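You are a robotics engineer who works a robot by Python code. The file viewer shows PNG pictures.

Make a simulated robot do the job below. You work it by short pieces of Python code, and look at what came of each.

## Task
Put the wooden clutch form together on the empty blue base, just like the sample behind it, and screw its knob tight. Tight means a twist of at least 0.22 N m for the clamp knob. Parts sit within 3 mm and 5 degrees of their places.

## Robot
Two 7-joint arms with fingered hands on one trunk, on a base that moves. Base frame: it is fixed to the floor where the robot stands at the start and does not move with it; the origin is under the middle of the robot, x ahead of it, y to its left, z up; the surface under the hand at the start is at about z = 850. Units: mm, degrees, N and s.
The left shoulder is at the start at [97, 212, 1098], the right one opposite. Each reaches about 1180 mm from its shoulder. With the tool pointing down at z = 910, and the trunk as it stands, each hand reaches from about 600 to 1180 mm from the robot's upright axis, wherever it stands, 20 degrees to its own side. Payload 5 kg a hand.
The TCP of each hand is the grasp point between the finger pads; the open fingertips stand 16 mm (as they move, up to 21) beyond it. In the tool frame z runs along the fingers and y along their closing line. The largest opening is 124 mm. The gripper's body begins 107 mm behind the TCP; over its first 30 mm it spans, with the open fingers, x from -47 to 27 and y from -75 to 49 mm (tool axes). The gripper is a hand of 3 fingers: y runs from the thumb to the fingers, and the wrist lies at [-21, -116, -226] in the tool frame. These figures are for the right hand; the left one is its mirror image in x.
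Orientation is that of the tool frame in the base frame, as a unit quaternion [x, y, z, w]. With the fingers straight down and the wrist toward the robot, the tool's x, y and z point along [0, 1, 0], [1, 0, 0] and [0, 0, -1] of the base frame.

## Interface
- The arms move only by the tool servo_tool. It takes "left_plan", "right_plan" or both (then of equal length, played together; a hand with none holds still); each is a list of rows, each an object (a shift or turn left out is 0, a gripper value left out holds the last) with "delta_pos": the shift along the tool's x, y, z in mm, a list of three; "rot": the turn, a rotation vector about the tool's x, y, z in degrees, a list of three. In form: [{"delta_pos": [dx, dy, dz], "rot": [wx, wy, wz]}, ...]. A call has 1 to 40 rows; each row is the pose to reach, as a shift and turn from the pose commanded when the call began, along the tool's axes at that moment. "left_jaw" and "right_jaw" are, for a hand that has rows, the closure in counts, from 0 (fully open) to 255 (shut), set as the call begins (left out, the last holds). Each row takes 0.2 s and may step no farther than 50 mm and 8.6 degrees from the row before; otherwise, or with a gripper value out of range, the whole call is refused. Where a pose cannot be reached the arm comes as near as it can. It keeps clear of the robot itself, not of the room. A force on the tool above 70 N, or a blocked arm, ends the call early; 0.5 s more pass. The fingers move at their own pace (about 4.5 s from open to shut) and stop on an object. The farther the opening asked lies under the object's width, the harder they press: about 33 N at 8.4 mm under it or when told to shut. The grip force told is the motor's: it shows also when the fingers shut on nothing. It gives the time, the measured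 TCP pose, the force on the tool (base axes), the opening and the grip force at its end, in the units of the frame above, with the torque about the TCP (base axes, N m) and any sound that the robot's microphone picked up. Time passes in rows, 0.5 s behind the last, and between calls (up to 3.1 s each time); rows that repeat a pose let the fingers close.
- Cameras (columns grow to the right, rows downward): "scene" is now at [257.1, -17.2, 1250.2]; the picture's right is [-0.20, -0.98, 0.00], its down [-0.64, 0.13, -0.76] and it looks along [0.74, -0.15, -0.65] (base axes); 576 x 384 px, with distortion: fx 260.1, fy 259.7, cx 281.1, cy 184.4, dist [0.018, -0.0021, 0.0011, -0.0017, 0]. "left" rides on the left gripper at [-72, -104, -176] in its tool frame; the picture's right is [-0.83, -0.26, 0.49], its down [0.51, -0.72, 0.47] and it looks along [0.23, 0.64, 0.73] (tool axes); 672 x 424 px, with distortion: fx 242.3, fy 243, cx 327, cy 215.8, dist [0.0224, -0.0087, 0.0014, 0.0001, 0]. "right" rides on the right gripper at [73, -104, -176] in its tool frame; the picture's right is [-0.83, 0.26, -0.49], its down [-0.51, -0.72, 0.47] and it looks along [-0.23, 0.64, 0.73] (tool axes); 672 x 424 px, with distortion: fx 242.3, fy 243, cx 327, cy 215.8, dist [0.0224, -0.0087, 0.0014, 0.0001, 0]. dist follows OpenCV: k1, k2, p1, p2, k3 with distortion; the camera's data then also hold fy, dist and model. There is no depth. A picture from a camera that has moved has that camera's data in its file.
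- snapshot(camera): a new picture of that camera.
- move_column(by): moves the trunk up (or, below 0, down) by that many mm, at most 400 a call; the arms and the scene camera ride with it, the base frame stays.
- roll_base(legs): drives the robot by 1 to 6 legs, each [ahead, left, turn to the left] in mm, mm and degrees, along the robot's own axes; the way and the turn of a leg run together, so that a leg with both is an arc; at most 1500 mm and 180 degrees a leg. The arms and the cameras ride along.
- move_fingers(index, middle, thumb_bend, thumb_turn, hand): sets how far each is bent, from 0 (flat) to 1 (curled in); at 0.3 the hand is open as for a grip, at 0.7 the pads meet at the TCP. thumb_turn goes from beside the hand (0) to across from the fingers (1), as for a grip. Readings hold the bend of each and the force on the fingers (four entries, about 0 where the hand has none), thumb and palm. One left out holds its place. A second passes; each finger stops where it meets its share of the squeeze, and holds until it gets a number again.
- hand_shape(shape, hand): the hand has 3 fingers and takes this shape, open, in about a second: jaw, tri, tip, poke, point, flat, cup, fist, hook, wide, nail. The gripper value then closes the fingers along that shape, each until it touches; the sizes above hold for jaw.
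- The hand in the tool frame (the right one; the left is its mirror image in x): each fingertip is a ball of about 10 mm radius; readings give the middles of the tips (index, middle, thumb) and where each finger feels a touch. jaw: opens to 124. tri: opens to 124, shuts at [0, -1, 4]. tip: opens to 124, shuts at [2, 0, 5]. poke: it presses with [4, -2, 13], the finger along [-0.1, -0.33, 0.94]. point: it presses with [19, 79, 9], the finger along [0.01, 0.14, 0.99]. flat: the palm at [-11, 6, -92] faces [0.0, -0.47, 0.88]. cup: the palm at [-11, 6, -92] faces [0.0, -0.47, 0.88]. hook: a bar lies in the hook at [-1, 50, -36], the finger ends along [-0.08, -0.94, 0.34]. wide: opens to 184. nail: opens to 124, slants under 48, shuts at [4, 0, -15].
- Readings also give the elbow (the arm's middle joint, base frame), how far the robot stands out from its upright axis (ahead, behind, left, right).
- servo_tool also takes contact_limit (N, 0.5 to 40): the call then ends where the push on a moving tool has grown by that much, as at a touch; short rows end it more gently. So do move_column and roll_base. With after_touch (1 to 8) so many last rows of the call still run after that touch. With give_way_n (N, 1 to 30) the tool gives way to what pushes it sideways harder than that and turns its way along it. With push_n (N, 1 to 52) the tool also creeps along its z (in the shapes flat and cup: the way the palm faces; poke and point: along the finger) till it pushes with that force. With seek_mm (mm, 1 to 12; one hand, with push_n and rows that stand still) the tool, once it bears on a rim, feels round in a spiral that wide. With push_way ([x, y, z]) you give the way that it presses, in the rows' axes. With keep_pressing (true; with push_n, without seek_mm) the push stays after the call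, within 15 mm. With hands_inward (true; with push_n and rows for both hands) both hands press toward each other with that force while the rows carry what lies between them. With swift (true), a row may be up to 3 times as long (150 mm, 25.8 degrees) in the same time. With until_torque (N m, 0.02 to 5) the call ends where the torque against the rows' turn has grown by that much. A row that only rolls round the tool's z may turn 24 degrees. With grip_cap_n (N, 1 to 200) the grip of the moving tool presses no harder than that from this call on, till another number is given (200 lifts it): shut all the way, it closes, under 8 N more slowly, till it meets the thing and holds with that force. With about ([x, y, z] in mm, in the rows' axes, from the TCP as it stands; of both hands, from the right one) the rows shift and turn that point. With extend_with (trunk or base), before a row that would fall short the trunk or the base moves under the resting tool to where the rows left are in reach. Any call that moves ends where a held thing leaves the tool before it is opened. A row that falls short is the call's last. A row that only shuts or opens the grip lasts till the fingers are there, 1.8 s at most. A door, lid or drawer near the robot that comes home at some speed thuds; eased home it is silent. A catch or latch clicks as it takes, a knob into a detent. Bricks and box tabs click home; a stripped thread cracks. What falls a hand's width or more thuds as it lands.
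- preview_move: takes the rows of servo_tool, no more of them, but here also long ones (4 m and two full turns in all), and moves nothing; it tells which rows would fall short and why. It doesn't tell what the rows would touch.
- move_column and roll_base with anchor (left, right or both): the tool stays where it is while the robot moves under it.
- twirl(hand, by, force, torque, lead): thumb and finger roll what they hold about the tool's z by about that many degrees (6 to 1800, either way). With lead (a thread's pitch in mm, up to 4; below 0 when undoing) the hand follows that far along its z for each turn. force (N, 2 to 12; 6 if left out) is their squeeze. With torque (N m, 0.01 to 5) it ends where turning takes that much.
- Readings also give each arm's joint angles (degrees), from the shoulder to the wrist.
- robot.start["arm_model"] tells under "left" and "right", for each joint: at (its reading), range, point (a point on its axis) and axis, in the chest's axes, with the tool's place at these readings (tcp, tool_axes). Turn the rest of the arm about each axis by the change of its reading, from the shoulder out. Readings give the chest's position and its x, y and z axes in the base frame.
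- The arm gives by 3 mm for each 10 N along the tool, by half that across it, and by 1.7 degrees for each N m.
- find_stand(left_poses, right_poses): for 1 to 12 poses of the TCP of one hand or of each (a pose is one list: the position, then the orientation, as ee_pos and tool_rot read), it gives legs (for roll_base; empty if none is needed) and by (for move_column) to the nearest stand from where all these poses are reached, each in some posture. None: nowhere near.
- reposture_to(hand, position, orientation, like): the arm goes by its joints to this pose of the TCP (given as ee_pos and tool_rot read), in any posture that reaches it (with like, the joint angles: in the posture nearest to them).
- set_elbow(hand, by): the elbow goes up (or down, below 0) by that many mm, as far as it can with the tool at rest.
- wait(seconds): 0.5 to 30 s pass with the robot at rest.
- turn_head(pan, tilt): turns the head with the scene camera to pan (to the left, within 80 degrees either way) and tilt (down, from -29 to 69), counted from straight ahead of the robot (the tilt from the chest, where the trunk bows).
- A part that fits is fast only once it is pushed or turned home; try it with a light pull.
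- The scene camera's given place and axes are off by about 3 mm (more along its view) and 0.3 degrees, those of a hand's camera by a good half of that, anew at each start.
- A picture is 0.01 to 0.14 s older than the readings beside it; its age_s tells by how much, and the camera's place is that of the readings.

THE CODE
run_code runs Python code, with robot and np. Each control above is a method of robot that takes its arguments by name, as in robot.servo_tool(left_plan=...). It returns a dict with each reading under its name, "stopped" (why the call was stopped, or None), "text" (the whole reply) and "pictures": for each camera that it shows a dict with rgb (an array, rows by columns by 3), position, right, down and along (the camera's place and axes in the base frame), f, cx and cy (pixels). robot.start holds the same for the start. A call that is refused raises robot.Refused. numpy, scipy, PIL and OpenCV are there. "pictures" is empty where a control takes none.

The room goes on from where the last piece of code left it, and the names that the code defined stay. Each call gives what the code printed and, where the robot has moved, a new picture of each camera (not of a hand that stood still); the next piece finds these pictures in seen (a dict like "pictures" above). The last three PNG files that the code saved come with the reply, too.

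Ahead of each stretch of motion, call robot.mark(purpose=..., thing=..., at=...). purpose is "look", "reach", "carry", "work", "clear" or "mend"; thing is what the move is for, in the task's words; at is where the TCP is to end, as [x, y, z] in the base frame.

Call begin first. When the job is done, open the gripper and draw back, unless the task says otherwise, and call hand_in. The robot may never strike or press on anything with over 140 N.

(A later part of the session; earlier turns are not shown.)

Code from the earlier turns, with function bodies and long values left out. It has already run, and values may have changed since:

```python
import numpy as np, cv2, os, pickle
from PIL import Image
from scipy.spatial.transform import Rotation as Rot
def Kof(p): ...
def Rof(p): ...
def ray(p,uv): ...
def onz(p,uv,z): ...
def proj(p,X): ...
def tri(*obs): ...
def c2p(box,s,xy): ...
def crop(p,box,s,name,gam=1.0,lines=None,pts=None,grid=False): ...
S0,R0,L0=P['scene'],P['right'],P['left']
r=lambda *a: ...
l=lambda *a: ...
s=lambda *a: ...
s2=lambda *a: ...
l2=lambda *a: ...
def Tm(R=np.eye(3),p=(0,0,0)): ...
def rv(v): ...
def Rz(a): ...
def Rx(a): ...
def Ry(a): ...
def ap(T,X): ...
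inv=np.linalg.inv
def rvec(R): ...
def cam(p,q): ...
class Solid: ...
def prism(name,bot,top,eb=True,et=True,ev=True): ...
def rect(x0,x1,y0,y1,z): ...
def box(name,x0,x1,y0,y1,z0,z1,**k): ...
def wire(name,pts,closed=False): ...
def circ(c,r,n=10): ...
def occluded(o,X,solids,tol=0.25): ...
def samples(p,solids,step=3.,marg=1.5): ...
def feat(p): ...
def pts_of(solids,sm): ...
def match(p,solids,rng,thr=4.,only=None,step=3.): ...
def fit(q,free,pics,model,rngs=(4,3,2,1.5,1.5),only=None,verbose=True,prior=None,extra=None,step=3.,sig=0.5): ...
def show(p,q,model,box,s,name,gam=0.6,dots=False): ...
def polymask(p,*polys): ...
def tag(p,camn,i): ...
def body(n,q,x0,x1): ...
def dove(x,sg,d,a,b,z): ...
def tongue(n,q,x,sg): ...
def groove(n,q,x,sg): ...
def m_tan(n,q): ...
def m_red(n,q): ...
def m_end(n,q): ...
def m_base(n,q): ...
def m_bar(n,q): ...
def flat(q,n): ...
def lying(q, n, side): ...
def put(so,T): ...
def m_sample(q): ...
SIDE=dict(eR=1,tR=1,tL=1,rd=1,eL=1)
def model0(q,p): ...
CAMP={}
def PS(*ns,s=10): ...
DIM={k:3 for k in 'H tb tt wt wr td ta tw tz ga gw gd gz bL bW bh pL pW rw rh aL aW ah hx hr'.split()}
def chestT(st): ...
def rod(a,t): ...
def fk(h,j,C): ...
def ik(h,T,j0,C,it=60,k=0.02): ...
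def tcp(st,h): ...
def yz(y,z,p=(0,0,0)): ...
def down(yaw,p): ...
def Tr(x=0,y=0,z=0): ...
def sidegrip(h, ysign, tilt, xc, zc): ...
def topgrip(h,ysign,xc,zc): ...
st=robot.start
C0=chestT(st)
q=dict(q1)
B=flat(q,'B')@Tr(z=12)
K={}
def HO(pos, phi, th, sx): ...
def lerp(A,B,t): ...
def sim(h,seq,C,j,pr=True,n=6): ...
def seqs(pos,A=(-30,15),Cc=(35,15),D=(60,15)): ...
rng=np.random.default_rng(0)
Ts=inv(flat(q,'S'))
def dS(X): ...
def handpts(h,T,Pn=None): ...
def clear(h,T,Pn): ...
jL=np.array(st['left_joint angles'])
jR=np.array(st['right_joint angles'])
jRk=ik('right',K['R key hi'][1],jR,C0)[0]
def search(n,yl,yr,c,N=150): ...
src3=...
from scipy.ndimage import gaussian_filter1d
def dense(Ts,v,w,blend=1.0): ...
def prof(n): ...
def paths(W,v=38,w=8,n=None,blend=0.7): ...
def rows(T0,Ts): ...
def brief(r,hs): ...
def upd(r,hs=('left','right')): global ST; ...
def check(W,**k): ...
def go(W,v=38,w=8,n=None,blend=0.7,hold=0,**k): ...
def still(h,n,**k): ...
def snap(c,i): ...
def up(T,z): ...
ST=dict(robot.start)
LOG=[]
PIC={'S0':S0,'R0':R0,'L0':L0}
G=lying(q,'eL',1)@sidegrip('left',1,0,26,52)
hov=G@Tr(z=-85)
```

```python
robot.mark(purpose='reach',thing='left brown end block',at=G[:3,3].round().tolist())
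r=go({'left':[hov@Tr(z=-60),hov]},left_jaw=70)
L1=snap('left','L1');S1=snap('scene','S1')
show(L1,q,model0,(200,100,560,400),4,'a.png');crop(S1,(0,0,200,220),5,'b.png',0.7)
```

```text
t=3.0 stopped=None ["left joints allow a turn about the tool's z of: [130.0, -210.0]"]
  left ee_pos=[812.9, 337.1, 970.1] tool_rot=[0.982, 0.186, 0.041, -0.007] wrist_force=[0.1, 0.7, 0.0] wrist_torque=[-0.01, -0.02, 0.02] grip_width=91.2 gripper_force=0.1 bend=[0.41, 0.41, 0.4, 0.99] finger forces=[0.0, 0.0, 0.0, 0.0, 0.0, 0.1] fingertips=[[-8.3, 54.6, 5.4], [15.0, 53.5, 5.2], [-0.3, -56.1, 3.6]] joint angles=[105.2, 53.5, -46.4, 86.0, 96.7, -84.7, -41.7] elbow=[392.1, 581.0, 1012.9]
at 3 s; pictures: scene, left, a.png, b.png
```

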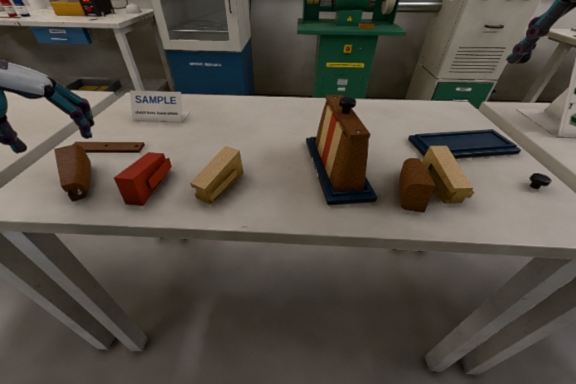

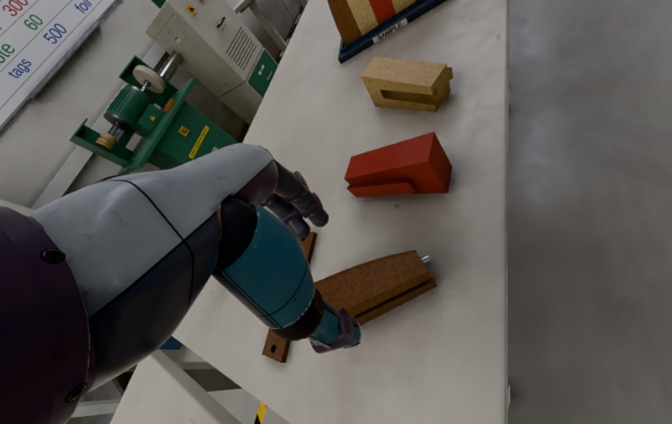

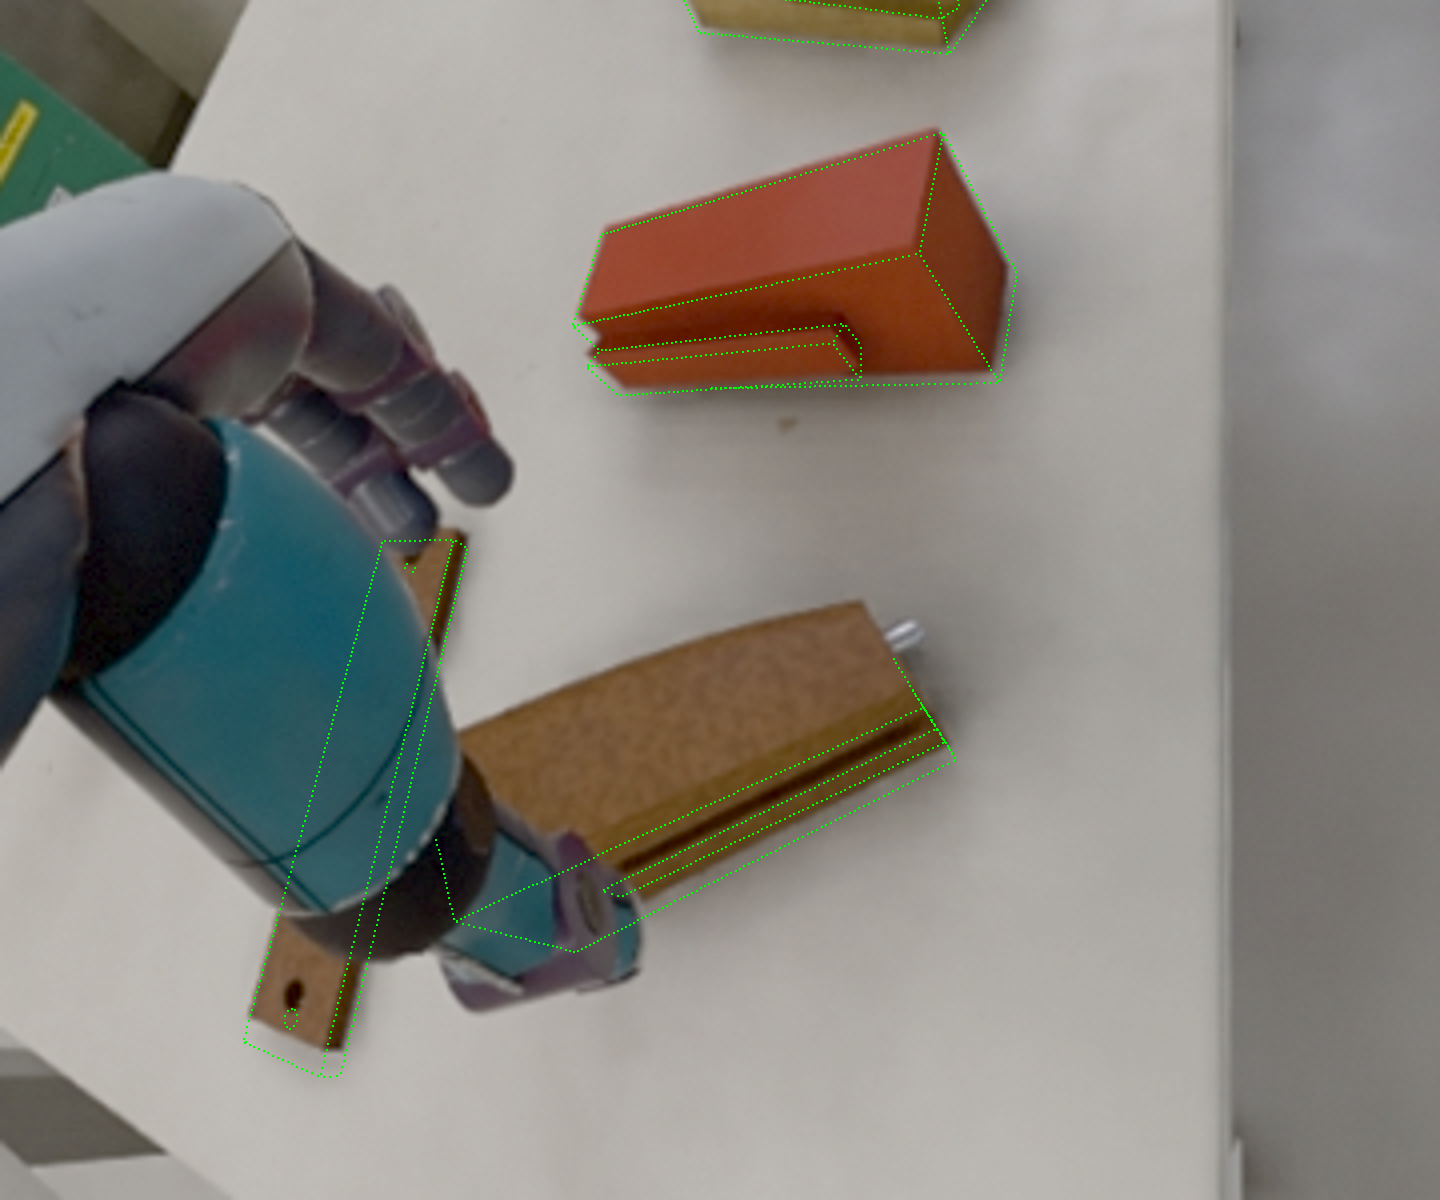

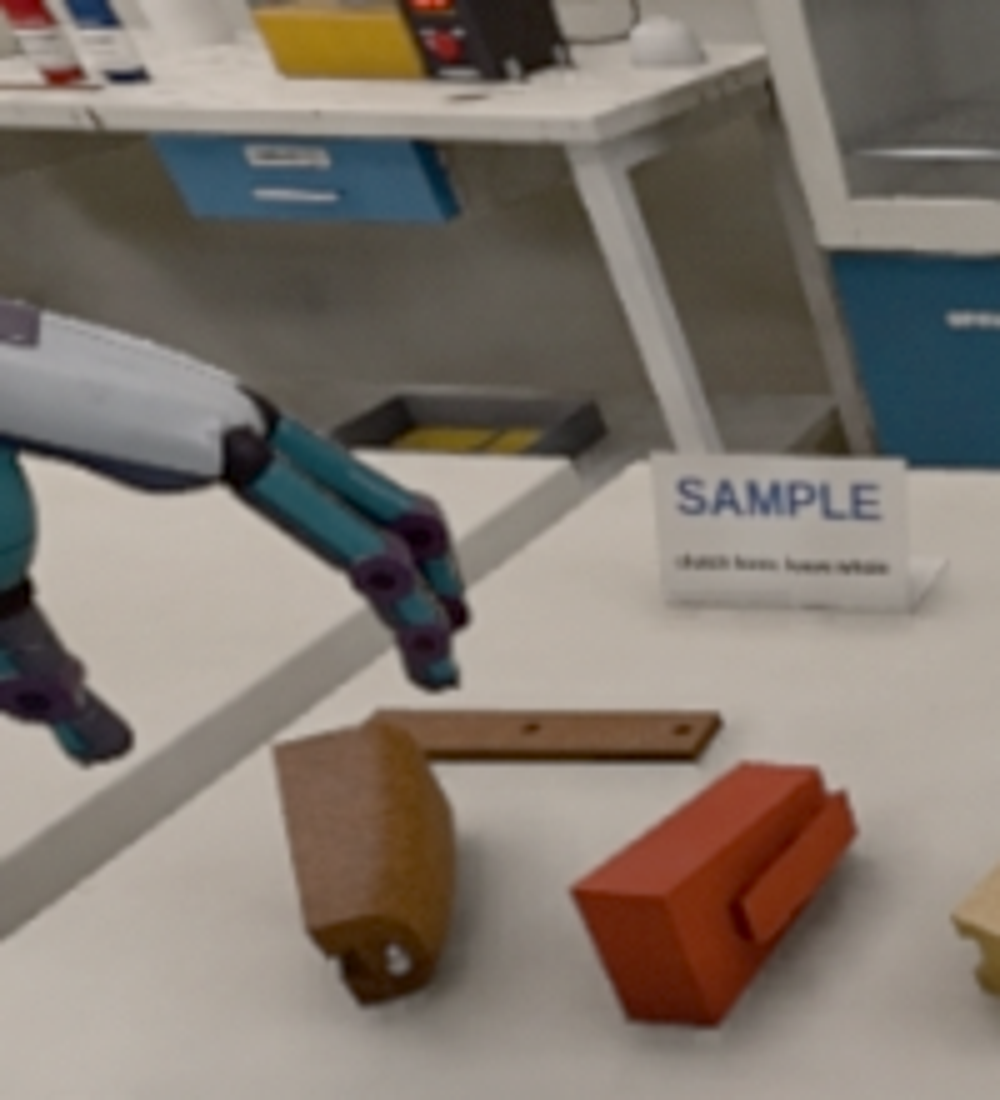

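```python
def handmask(p):
    h=p['cam'];m=np.zeros((424,672),np.uint8);f=(lambda a:np.array(a,np.int32)) if h=='left' else (lambda a:np.array([(654-x,y+4) for x,y in a],np.int32))
    cv2.fillPoly(m,[f([(-20,200),(30,205),(110,170),(240,138),(275,148),(283,200),(305,245),(322,285),(322,330),(290,345),(262,325),(220,282),(190,325),(100,395),(90,424),(-20,424)])],1)
    T=p['TL'] if h=='left' else p['TR'];tips=np.array(p['st'][h+'_fingertips']);pc=cam(p,q);I=lambda X:tuple(np.round(proj(pc,ap(T,X))).astype(int).tolist())
    for t in tips[:2]:
        mid=np.array([t[0]*1.2,t[1]*0.6+33,-35]);cv2.line(m,I(t),I(mid),1,27);cv2.line(m,I(mid),I([t[0]*1.3,45,-85]),1,32)
    t=tips[2];mid=np.array([0,t[1]*0.7-27,-22]);cv2.line(m,I(t),I(mid),1,32);cv2.line(m,I(mid),I([0,-52,-60]),1,48)
    p['mask']=m>0;return p
handmask(L1);polymask(S1,[(0,55),(60,70),(100,105),(95,140),(60,140),(25,156),(0,156)])
for n in('scene','left','right'): CAMP[n+'_f']=1.0
Z0={k:0 for k in CAMP}
def PP_(*ps,t=0.6,a=0.1): return {p['id']+'_p%d'%i:(t if i<3 else a) for p in ps for i in range(6)}
q2=dict(q);q2['eL_y']-=6;q2['br_y']-=6;q2['rd_y']-=3;q2.update(ga=16,ta=14,rh=5,pW=73,pL=226,bh=12)
q2=fit(q2,{**CAMP,**PS('S','B','br',*SIDE),'zt':5},[S1,R0,L0,L1],model0,rngs=(5,3,2),prior=Z0)
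q2=fit(q2,{**CAMP,**PS('S','B','br',*SIDE),'zt':5,**DIM,**PP_(L0,L1)},[S1,R0,L0,L1],model0,rngs=(2,1.5,1.5),prior=Z0,verbose=2)
show(L1,q2,model0,(240,0,480,380),4,'a.png');crop(L1,(330,45,470,210),8,'b.png',0.55);crop(L1,(330,235,450,335),10,'c.png',0.55)
```

```text
S1 n=942 med=0.33 | R0 n=1256 med=0.25 | L0 n=817 med=0.21 | L1 n=701 med=0.40
scene_c0=2.47(1.18), scene_c1=-0.22(1.33), scene_c2=-8.37(2.67), scene_c3=-0.22(0.08), scene_c4=0.15(0.08), scene_c5=-0.01(0.06), left_c0=2.77(0.97), left_c1=1.86(0.74), left_c2=-2.38(1.22), left_c3=-0.15(0.06), left_c4=-0.09(0.06), left_c5=0.19(0.07), right_c0=0.81(1.01), right_c1=0.12(0.86), right_c2=-3.33(1.58), right_c3=-0.07(0.07), right_c4=0.06(0.08), right_c5=0.13(0.08), scene_f=0.80(0.44), left_f=-0.27(0.14), right_f=-0.36(0.20), S_x=744.99(0.70), S_y=-265.58(0.38), S_a=-5.26(0.10), B_x=766.92(1.29), B_y=-647.76(0.45), B_a=-95.01(0.16), br_x=954.73(0.46), br_y=323.01(0.40), br_a=77.77(0.17), eR_x=560.80(0.90), eR_y=-391.87(0.69), eR_a=-22.91(0.22), tR_x=697.53(1.07), tR_y=-491.11(0.52), tR_a=170.15(0.18), tL_x=785.57(0.45), tL_y=-18.87(0.30), tL_a=139.41(0.15), rd_x=706.35(0.36), rd_y=206.98(0.42), rd_a=-18.01(0.17), eL_x=862.66(0.56), eL_y=384.42(0.33), eL_a=-158.23(0.17), zt=849.15(1.52)
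S1 n=929 med=0.24 | R0 n=1228 med=0.17 | L0 n=818 med=0.15 | L1 n=616 med=0.16
scene_c0=5.02(1.31), scene_c1=-0.65(1.48), scene_c2=-4.43(2.97), scene_c3=-0.26(0.09), scene_c4=-0.02(0.09), scene_c5=-0.05(0.07), left_c0=2.53(1.06), left_c1=1.37(1.00), left_c2=-1.46(1.67), left_c3=-0.09(0.09), left_c4=0.02(0.09), left_c5=0.25(0.10), right_c0=0.34(1.37), right_c1=-0.72(1.29), right_c2=-3.44(1.81), right_c3=-0.22(0.08), right_c4=0.03(0.09), right_c5=0.08(0.09), scene_f=0.30(0.46), left_f=-0.33(0.19), right_f=-0.31(0.24), S_x=744.22(1.10), S_y=-265.74(0.95), S_a=-5.43(0.11), B_x=766.51(1.51), B_y=-645.97(1.63), B_a=-94.81(0.16), br_x=954.49(1.10), br_y=323.00(1.17), br_a=77.74(0.18), eR_x=560.64(1.32), eR_y=-390.64(1.21), eR_a=-23.25(0.23), tR_x=697.54(1.34), tR_y=-490.74(1.33), tR_a=170.12(0.18), tL_x=785.16(0.91), tL_y=-19.13(0.76), tL_a=139.20(0.16), rd_x=706.39(0.95), rd_y=206.24(0.90), rd_a=-18.10(0.17), eL_x=861.87(1.04), eL_y=384.04(1.18), eL_a=-158.23(0.19), zt=848.95(1.63), H=126.58(0.32), tb=69.83(0.24), tt=47.70(0.18), wt=39.96(0.12), wr=39.66(0.13), td=9.67(0.12), ta=11.09(1.40), tw=26.72(0.46), tz=32.72(0.55), ga=18.51(0.39), gw=23.95(2.63), gd=10.12(0.66), gz=30.76(0.65), bL=258.29(0.62), bW=109.48(0.34), bh=12.98(0.18), pL=224.19(0.58), pW=68.28(0.36), rw=6.05(0.16), rh=2.65(0.30), aL=187.99(0.49), aW=39.49(0.14), ah=9.71(0.12), hx=82.06(0.30), hr=3.34(0.18), L0_p0=0.41(0.55), L0_p1=0.01(0.56), L0_p2=0.47(0.52), L0_p3=0.05(0.08), L0_p4=0.03(0.08), L0_p5=0.14(0.07), L1_p0=-0.13(0.56), L1_p1=0.14(0.58), L1_p2=-0.51(0.52), L1_p3=-0.07(0.08), L1_p4=-0.02(0.08), L1_p5=-0.08(0.07)
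at 3 s; pictures: a.png, b.png, c.png
```

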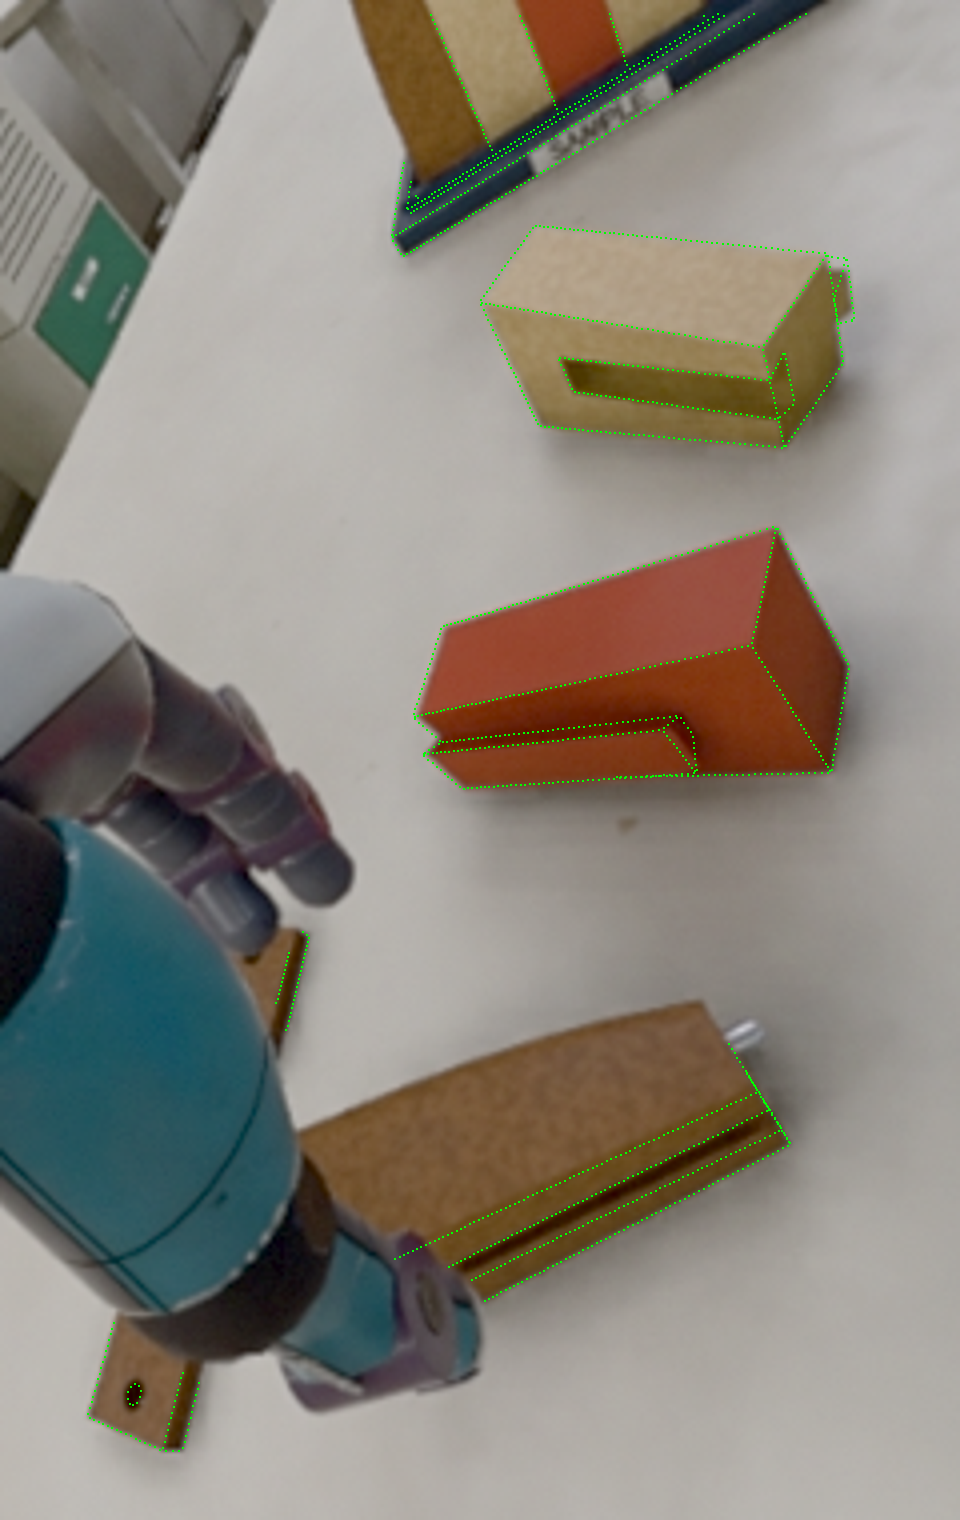

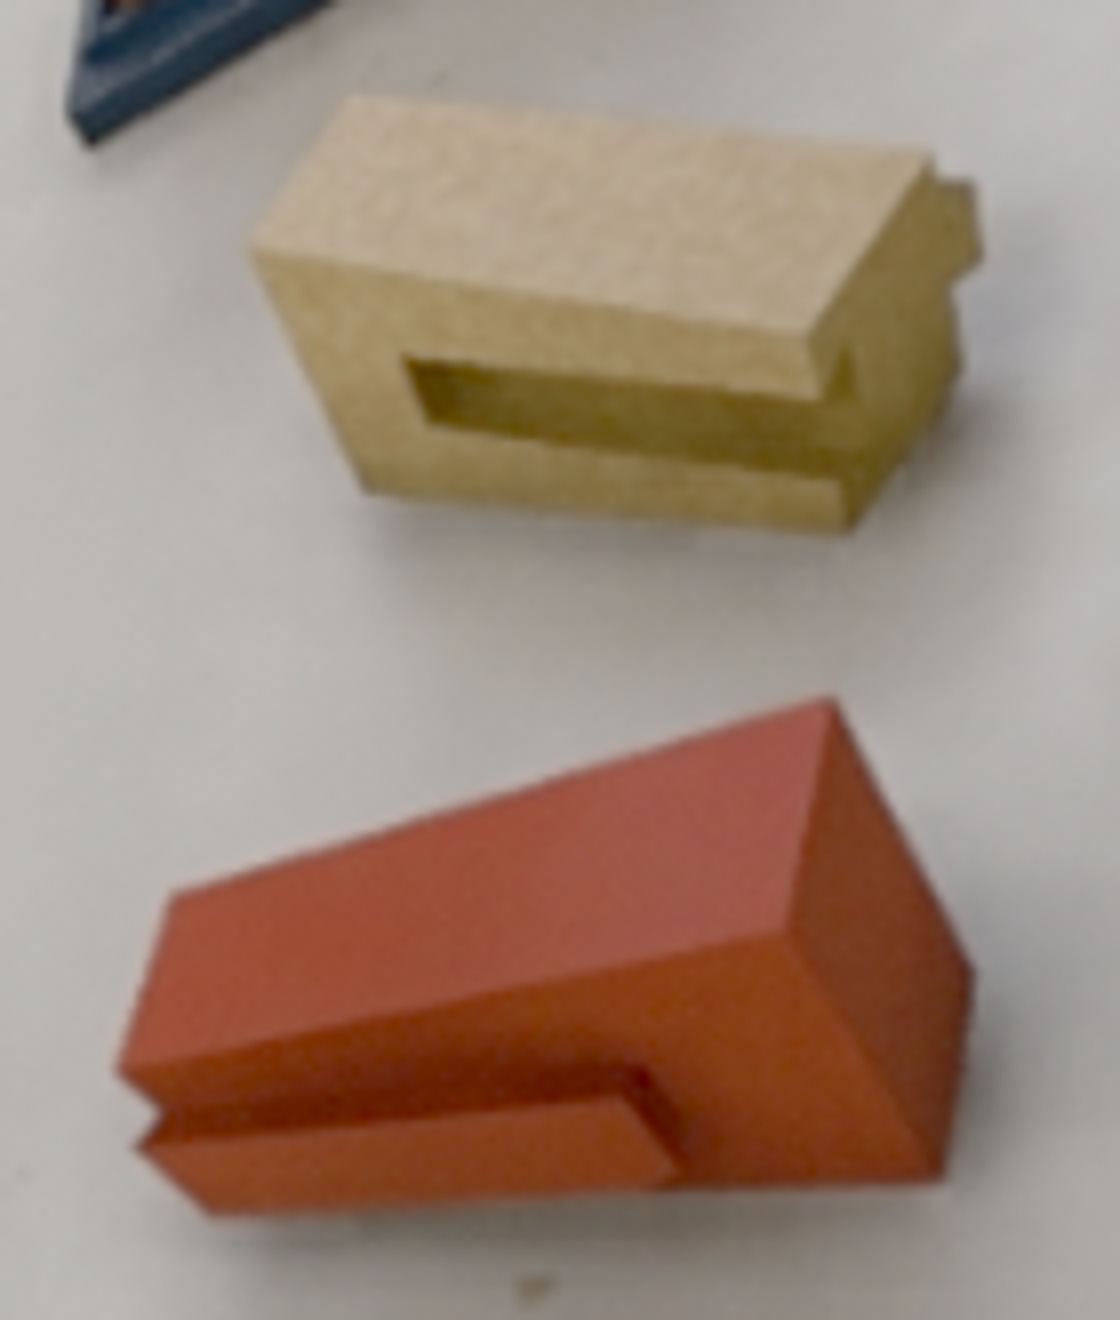

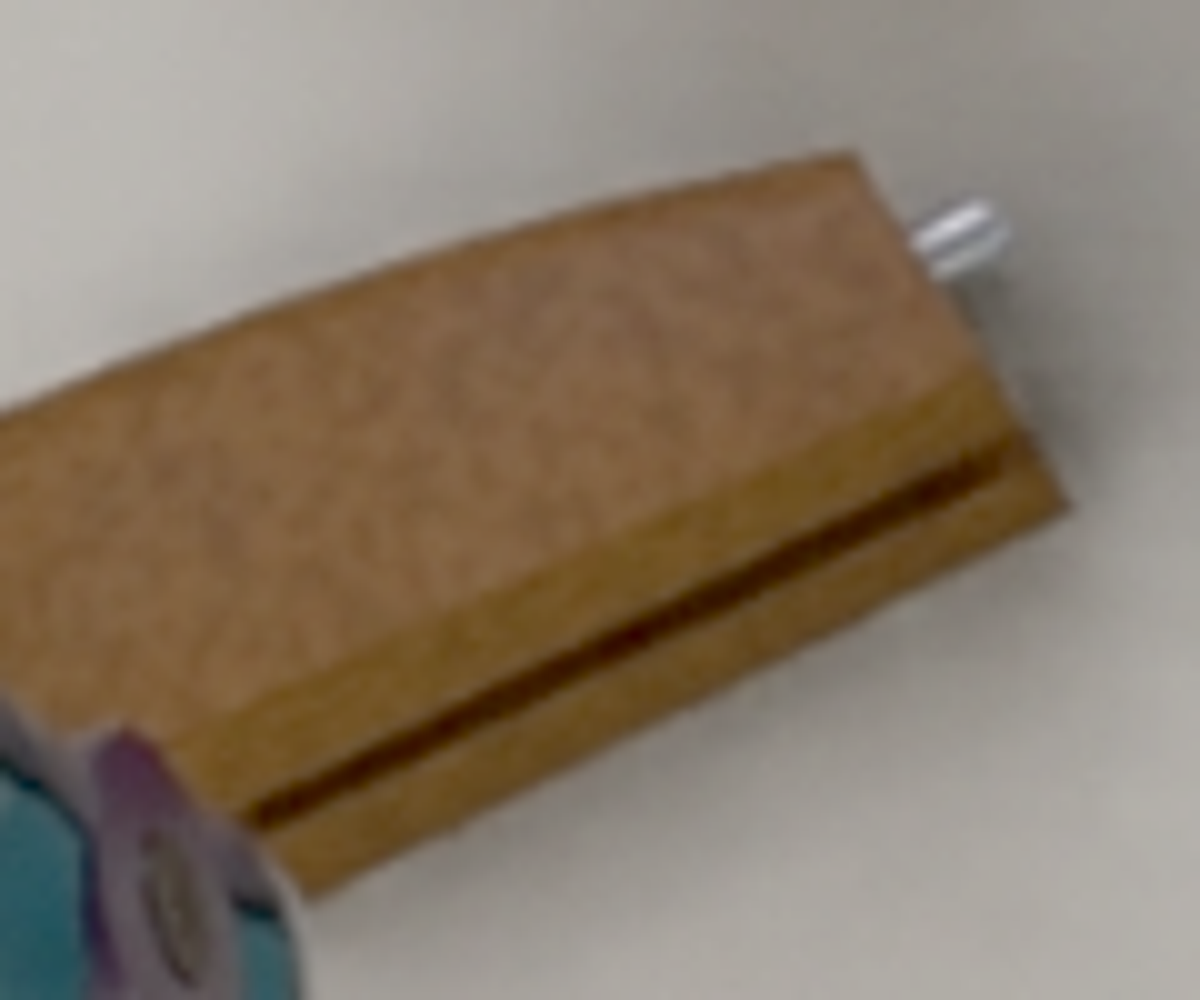

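```python
q=dict(q2);q.update(ga=20,gw=28,gd=11,ta=16,tw=24.5,td=10)
G=lying(q,'eL',1)@sidegrip('left',1,0,27.5,52)@Tr(z=1.5)
robot.mark(purpose='reach',thing='left brown end block',at=G[:3,3].round().tolist())
r=go({'left':[G]},v=22,left_jaw=95)
if r['stopped'] is None and np.linalg.norm(r['left_wrist_force'])<4:
    r=still('left',1,left_jaw=255)
L2=handmask(snap('left','L2'));S2=snap('scene','S2')
show(L2,q,model0,(240,80,500,340),4,'a.png');show(S2,q,model0,(0,90,160,220),7,'b.png')
```

```text
t=4.6 stopped=None ["left joints allow a turn about the tool's z of: [130.0, -200.0]"]
  left ee_pos=[820.2, 337.5, 883.0] tool_rot=[0.981, 0.19, 0.045, -0.01] wrist_force=[-0.3, 0.0, 0.3] wrist_torque=[0.01, -0.02, 0.01] grip_width=79.3 gripper_force=0.1 bend=[0.45, 0.45, 0.44, 1.0] finger forces=[0.1, 0.0, 0.0, 0.0, 0.1, 0.1] fingertips=[[-7.9, 47.8, 4.6], [14.1, 49.0, 5.4], [-0.3, -49.0, 3.8]] joint angles=[98.5, 54.1, -47.7, 86.6, 94.4, -77.8, -44.8] elbow=[377.1, 584.0, 982.8]
t=7.1 stopped=None ["left joints allow a turn about the tool's z of: [130.0, -200.0]"]
  left ee_pos=[819.9, 337.1, 882.8] tool_rot=[0.98, 0.191, 0.047, -0.011] wrist_force=[-0.2, -0.4, 1.8] mean force=[-0.11, 0.31, 0.32] wrist_torque=[0.05, 0.06, -0.01] grip_width=33.6 gripper_force=33.3 bend=[0.6, 0.59, 0.57, 1.0] finger forces=[20.0, 10.2, 0.0, 0.1, 31.2, 0.0] fingertips=[[-8.3, 25.4, 5.0], [16.4, 26.8, 5.5], [0.0, -32.0, 4.1]] touch=[[-6.6, 18.3, 4.7], [17.2, 19.5, 5.6], [0.1, -26.7, 4.5]] joint angles=[98.5, 54.1, -47.7, 86.6, 94.3, -77.9, -44.8] elbow=[377.1, 584.0, 982.8]
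at 7 s; pictures: scene, left, a.png, b.png
```

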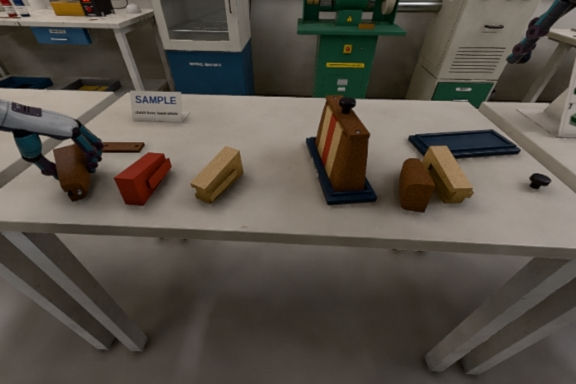

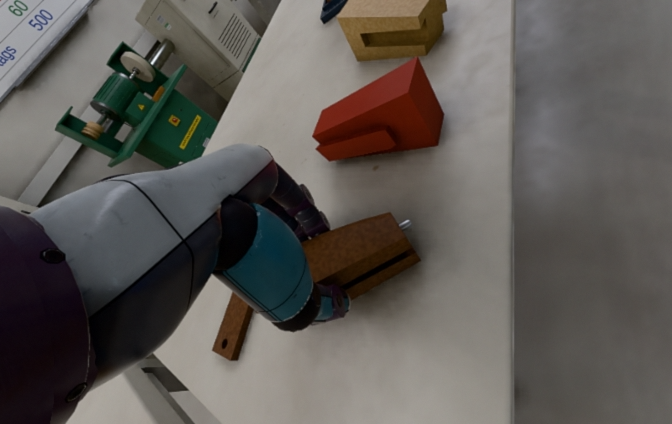

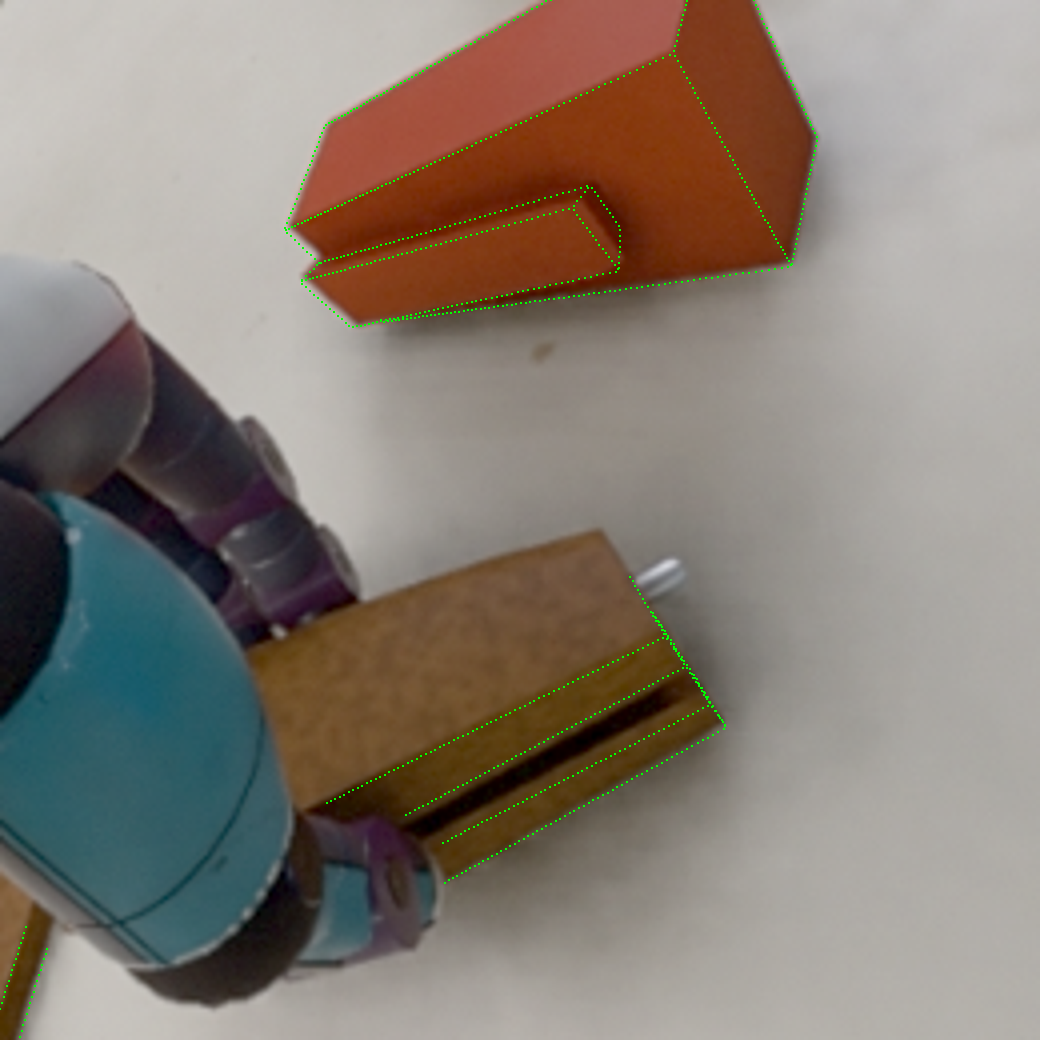

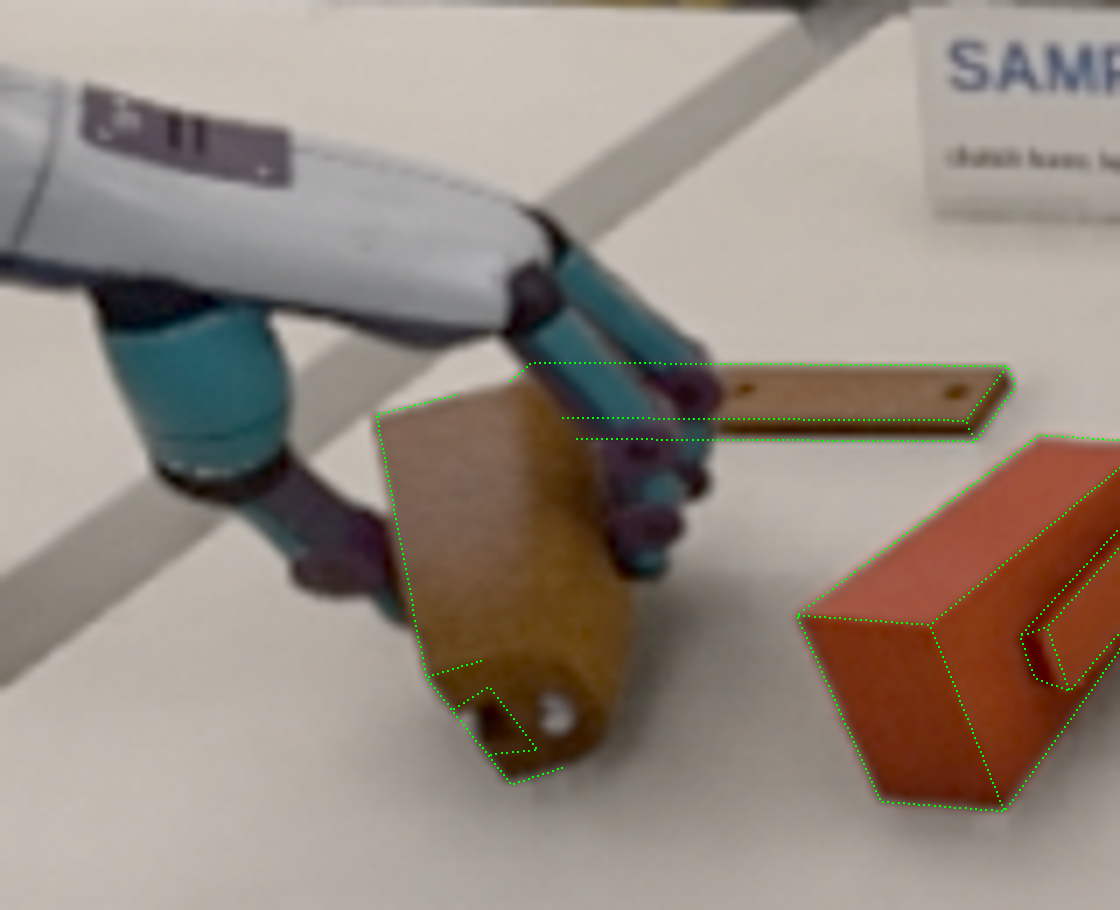

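```python
src4=r'''
def g_(q,n,k): return q.get(n+'_'+k,q.get(n[0]+'_'+k,q.get(k,0.)))
def dove(x,sg,d,a,b,z,o=0): return [(x,o-a/2,z),(x+sg*d,o-b/2,z),(x+sg*d,o+b/2,z),(x,o+a/2,z)]
def tongue(n,q,x,sg):
    a=[g_(q,n,k) for k in('td','ta','tw')];o=g_(q,n,'to')
    return prism(n+'_tg',dove(x,sg,*a,g_(q,n,'tz'),o),dove(x,sg,*a,q['H'],o))
def groove(n,q,x,sg):
    a=g_(q,n,'ga')/2;H=q['H'];o=g_(q,n,'go');z=g_(q,n,'gz')
    return [wire(n+'_gr',[(x,o-a,H),(x,o-a,z),(x,o+a,z),(x,o+a,H)]),wire(n+'_gr',dove(x,sg,g_(q,n,'gd'),2*a,g_(q,n,'gw'),H,o))]
'''
open('lib4.py','w').write(src4);exec(src4)
q.update(e_ga=10,e_gw=18,t_ta=9,t_tw=17)
for n in('eL','eR'): q[n+'_ga']=10
for n in('tL','tR'): q[n+'_ga']=20;q[n+'_tw']=17
fr={**CAMP,**PS('S','B','br',*SIDE),'zt':5,**DIM,**PP_(L0,L1,L2)}
for k in['eL_ga','eR_ga','eL_go','eR_go','tL_ga','tR_ga','tL_go','tR_go','tL_tw','tR_tw','tL_to','tR_to']: fr[k]=3
q2=fit(q,fr,[S1,R0,L0,L1,L2],model0,rngs=(2,1.5,1.2),prior={**Z0,**{k:0 for k in PP_(L0,L1,L2)}})
def mont(items,name,cols=2):
    ims=[]
    for f in items: f('_t.png');ims.append(Image.open('_t.png').copy())
    w=max(i.width for i in ims);h=max(i.height for i in ims);M=Image.new('RGB',(w*cols,h*((len(ims)+cols-1)//cols)))
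    for k,i in enumerate(ims): M.paste(i,(w*(k%cols),h*(k//cols)))
    os.remove('_t.png');M.save(name)
def both(p,q,model,box,s,gam=0.55): return [lambda f:crop(p,box,s,f,gam),lambda f:show(p,q,model,box,s,f,gam)]
mont(both(S1,q2,model0,(185,140,250,210),10)+both(S1,q2,model0,(415,140,480,210),10),'a.png')
mont(both(R0,q2,model0,(120,225,255,335),5)+both(L2,q2,model0,(320,0,455,110),5),'b.png')
```

```text
S1 n=871 med=0.19 | R0 n=1158 med=0.13 | L0 n=757 med=0.13 | L1 n=610 med=0.17 | L2 n=589 med=0.14
scene_c0=4.43(1.28), scene_c1=-0.96(1.44), scene_c2=-5.77(2.92), scene_c3=-0.26(0.09), scene_c4=0.05(0.09), scene_c5=-0.05(0.06), left_c0=2.74(1.04), left_c1=1.26(0.97), left_c2=-1.89(1.59), left_c3=-0.09(0.08), left_c4=0.01(0.08), left_c5=0.26(0.09), right_c0=-0.01(1.34), right_c1=-0.65(1.24), right_c2=-3.03(1.78), right_c3=-0.20(0.08), right_c4=0.04(0.10), right_c5=0.03(0.09), scene_f=0.59(0.46), left_f=-0.16(0.17), right_f=-0.31(0.25), S_x=744.09(1.04), S_y=-265.68(0.90), S_a=-5.39(0.11), B_x=766.94(1.47), B_y=-645.69(1.53), B_a=-94.74(0.15), br_x=954.41(0.99), br_y=321.88(1.01), br_a=77.67(0.17), eR_x=560.57(1.26), eR_y=-391.06(1.17), eR_a=-23.06(0.24), tR_x=697.17(1.28), tR_y=-490.55(1.25), tR_a=170.20(0.18), tL_x=784.48(0.83), tL_y=-19.04(0.70), tL_a=139.13(0.14), rd_x=706.23(0.87), rd_y=205.85(0.81), rd_a=-18.20(0.14), eL_x=860.99(0.94), eL_y=383.31(1.02), eL_a=-158.04(0.17), zt=849.20(1.60), H=125.89(0.28), tb=70.00(0.20), tt=47.80(0.15), wt=39.91(0.11), wr=39.58(0.12), td=9.73(0.10), ta=9.06(0.41), tw=27.40(0.27), tz=31.71(0.44), ga=20.00(3.00), gw=28.51(1.66), gd=10.44(0.47), gz=30.71(0.47), bL=257.97(0.58), bW=110.15(0.37), bh=13.06(0.17), pL=223.73(0.53), pW=69.00(0.45), rw=6.05(0.15), rh=1.29(0.32), aL=187.80(0.46), aW=39.49(0.13), ah=9.63(0.10), hx=82.08(0.28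), hr=3.54(0.17), eL_ga=10.22(0.28), eR_ga=10.08(2.21), eL_go=0.67(0.25), eR_go=-1.87(1.47), tL_ga=19.89(0.21), tR_ga=19.57(1.89), tL_go=-0.06(0.13), tR_go=-0.43(0.96), tL_tw=18.25(0.75), tR_tw=17.73(2.02), tL_to=-0.02(0.35), tR_to=-0.17(1.01)
at 7 s; pictures: a.png, b.png
```

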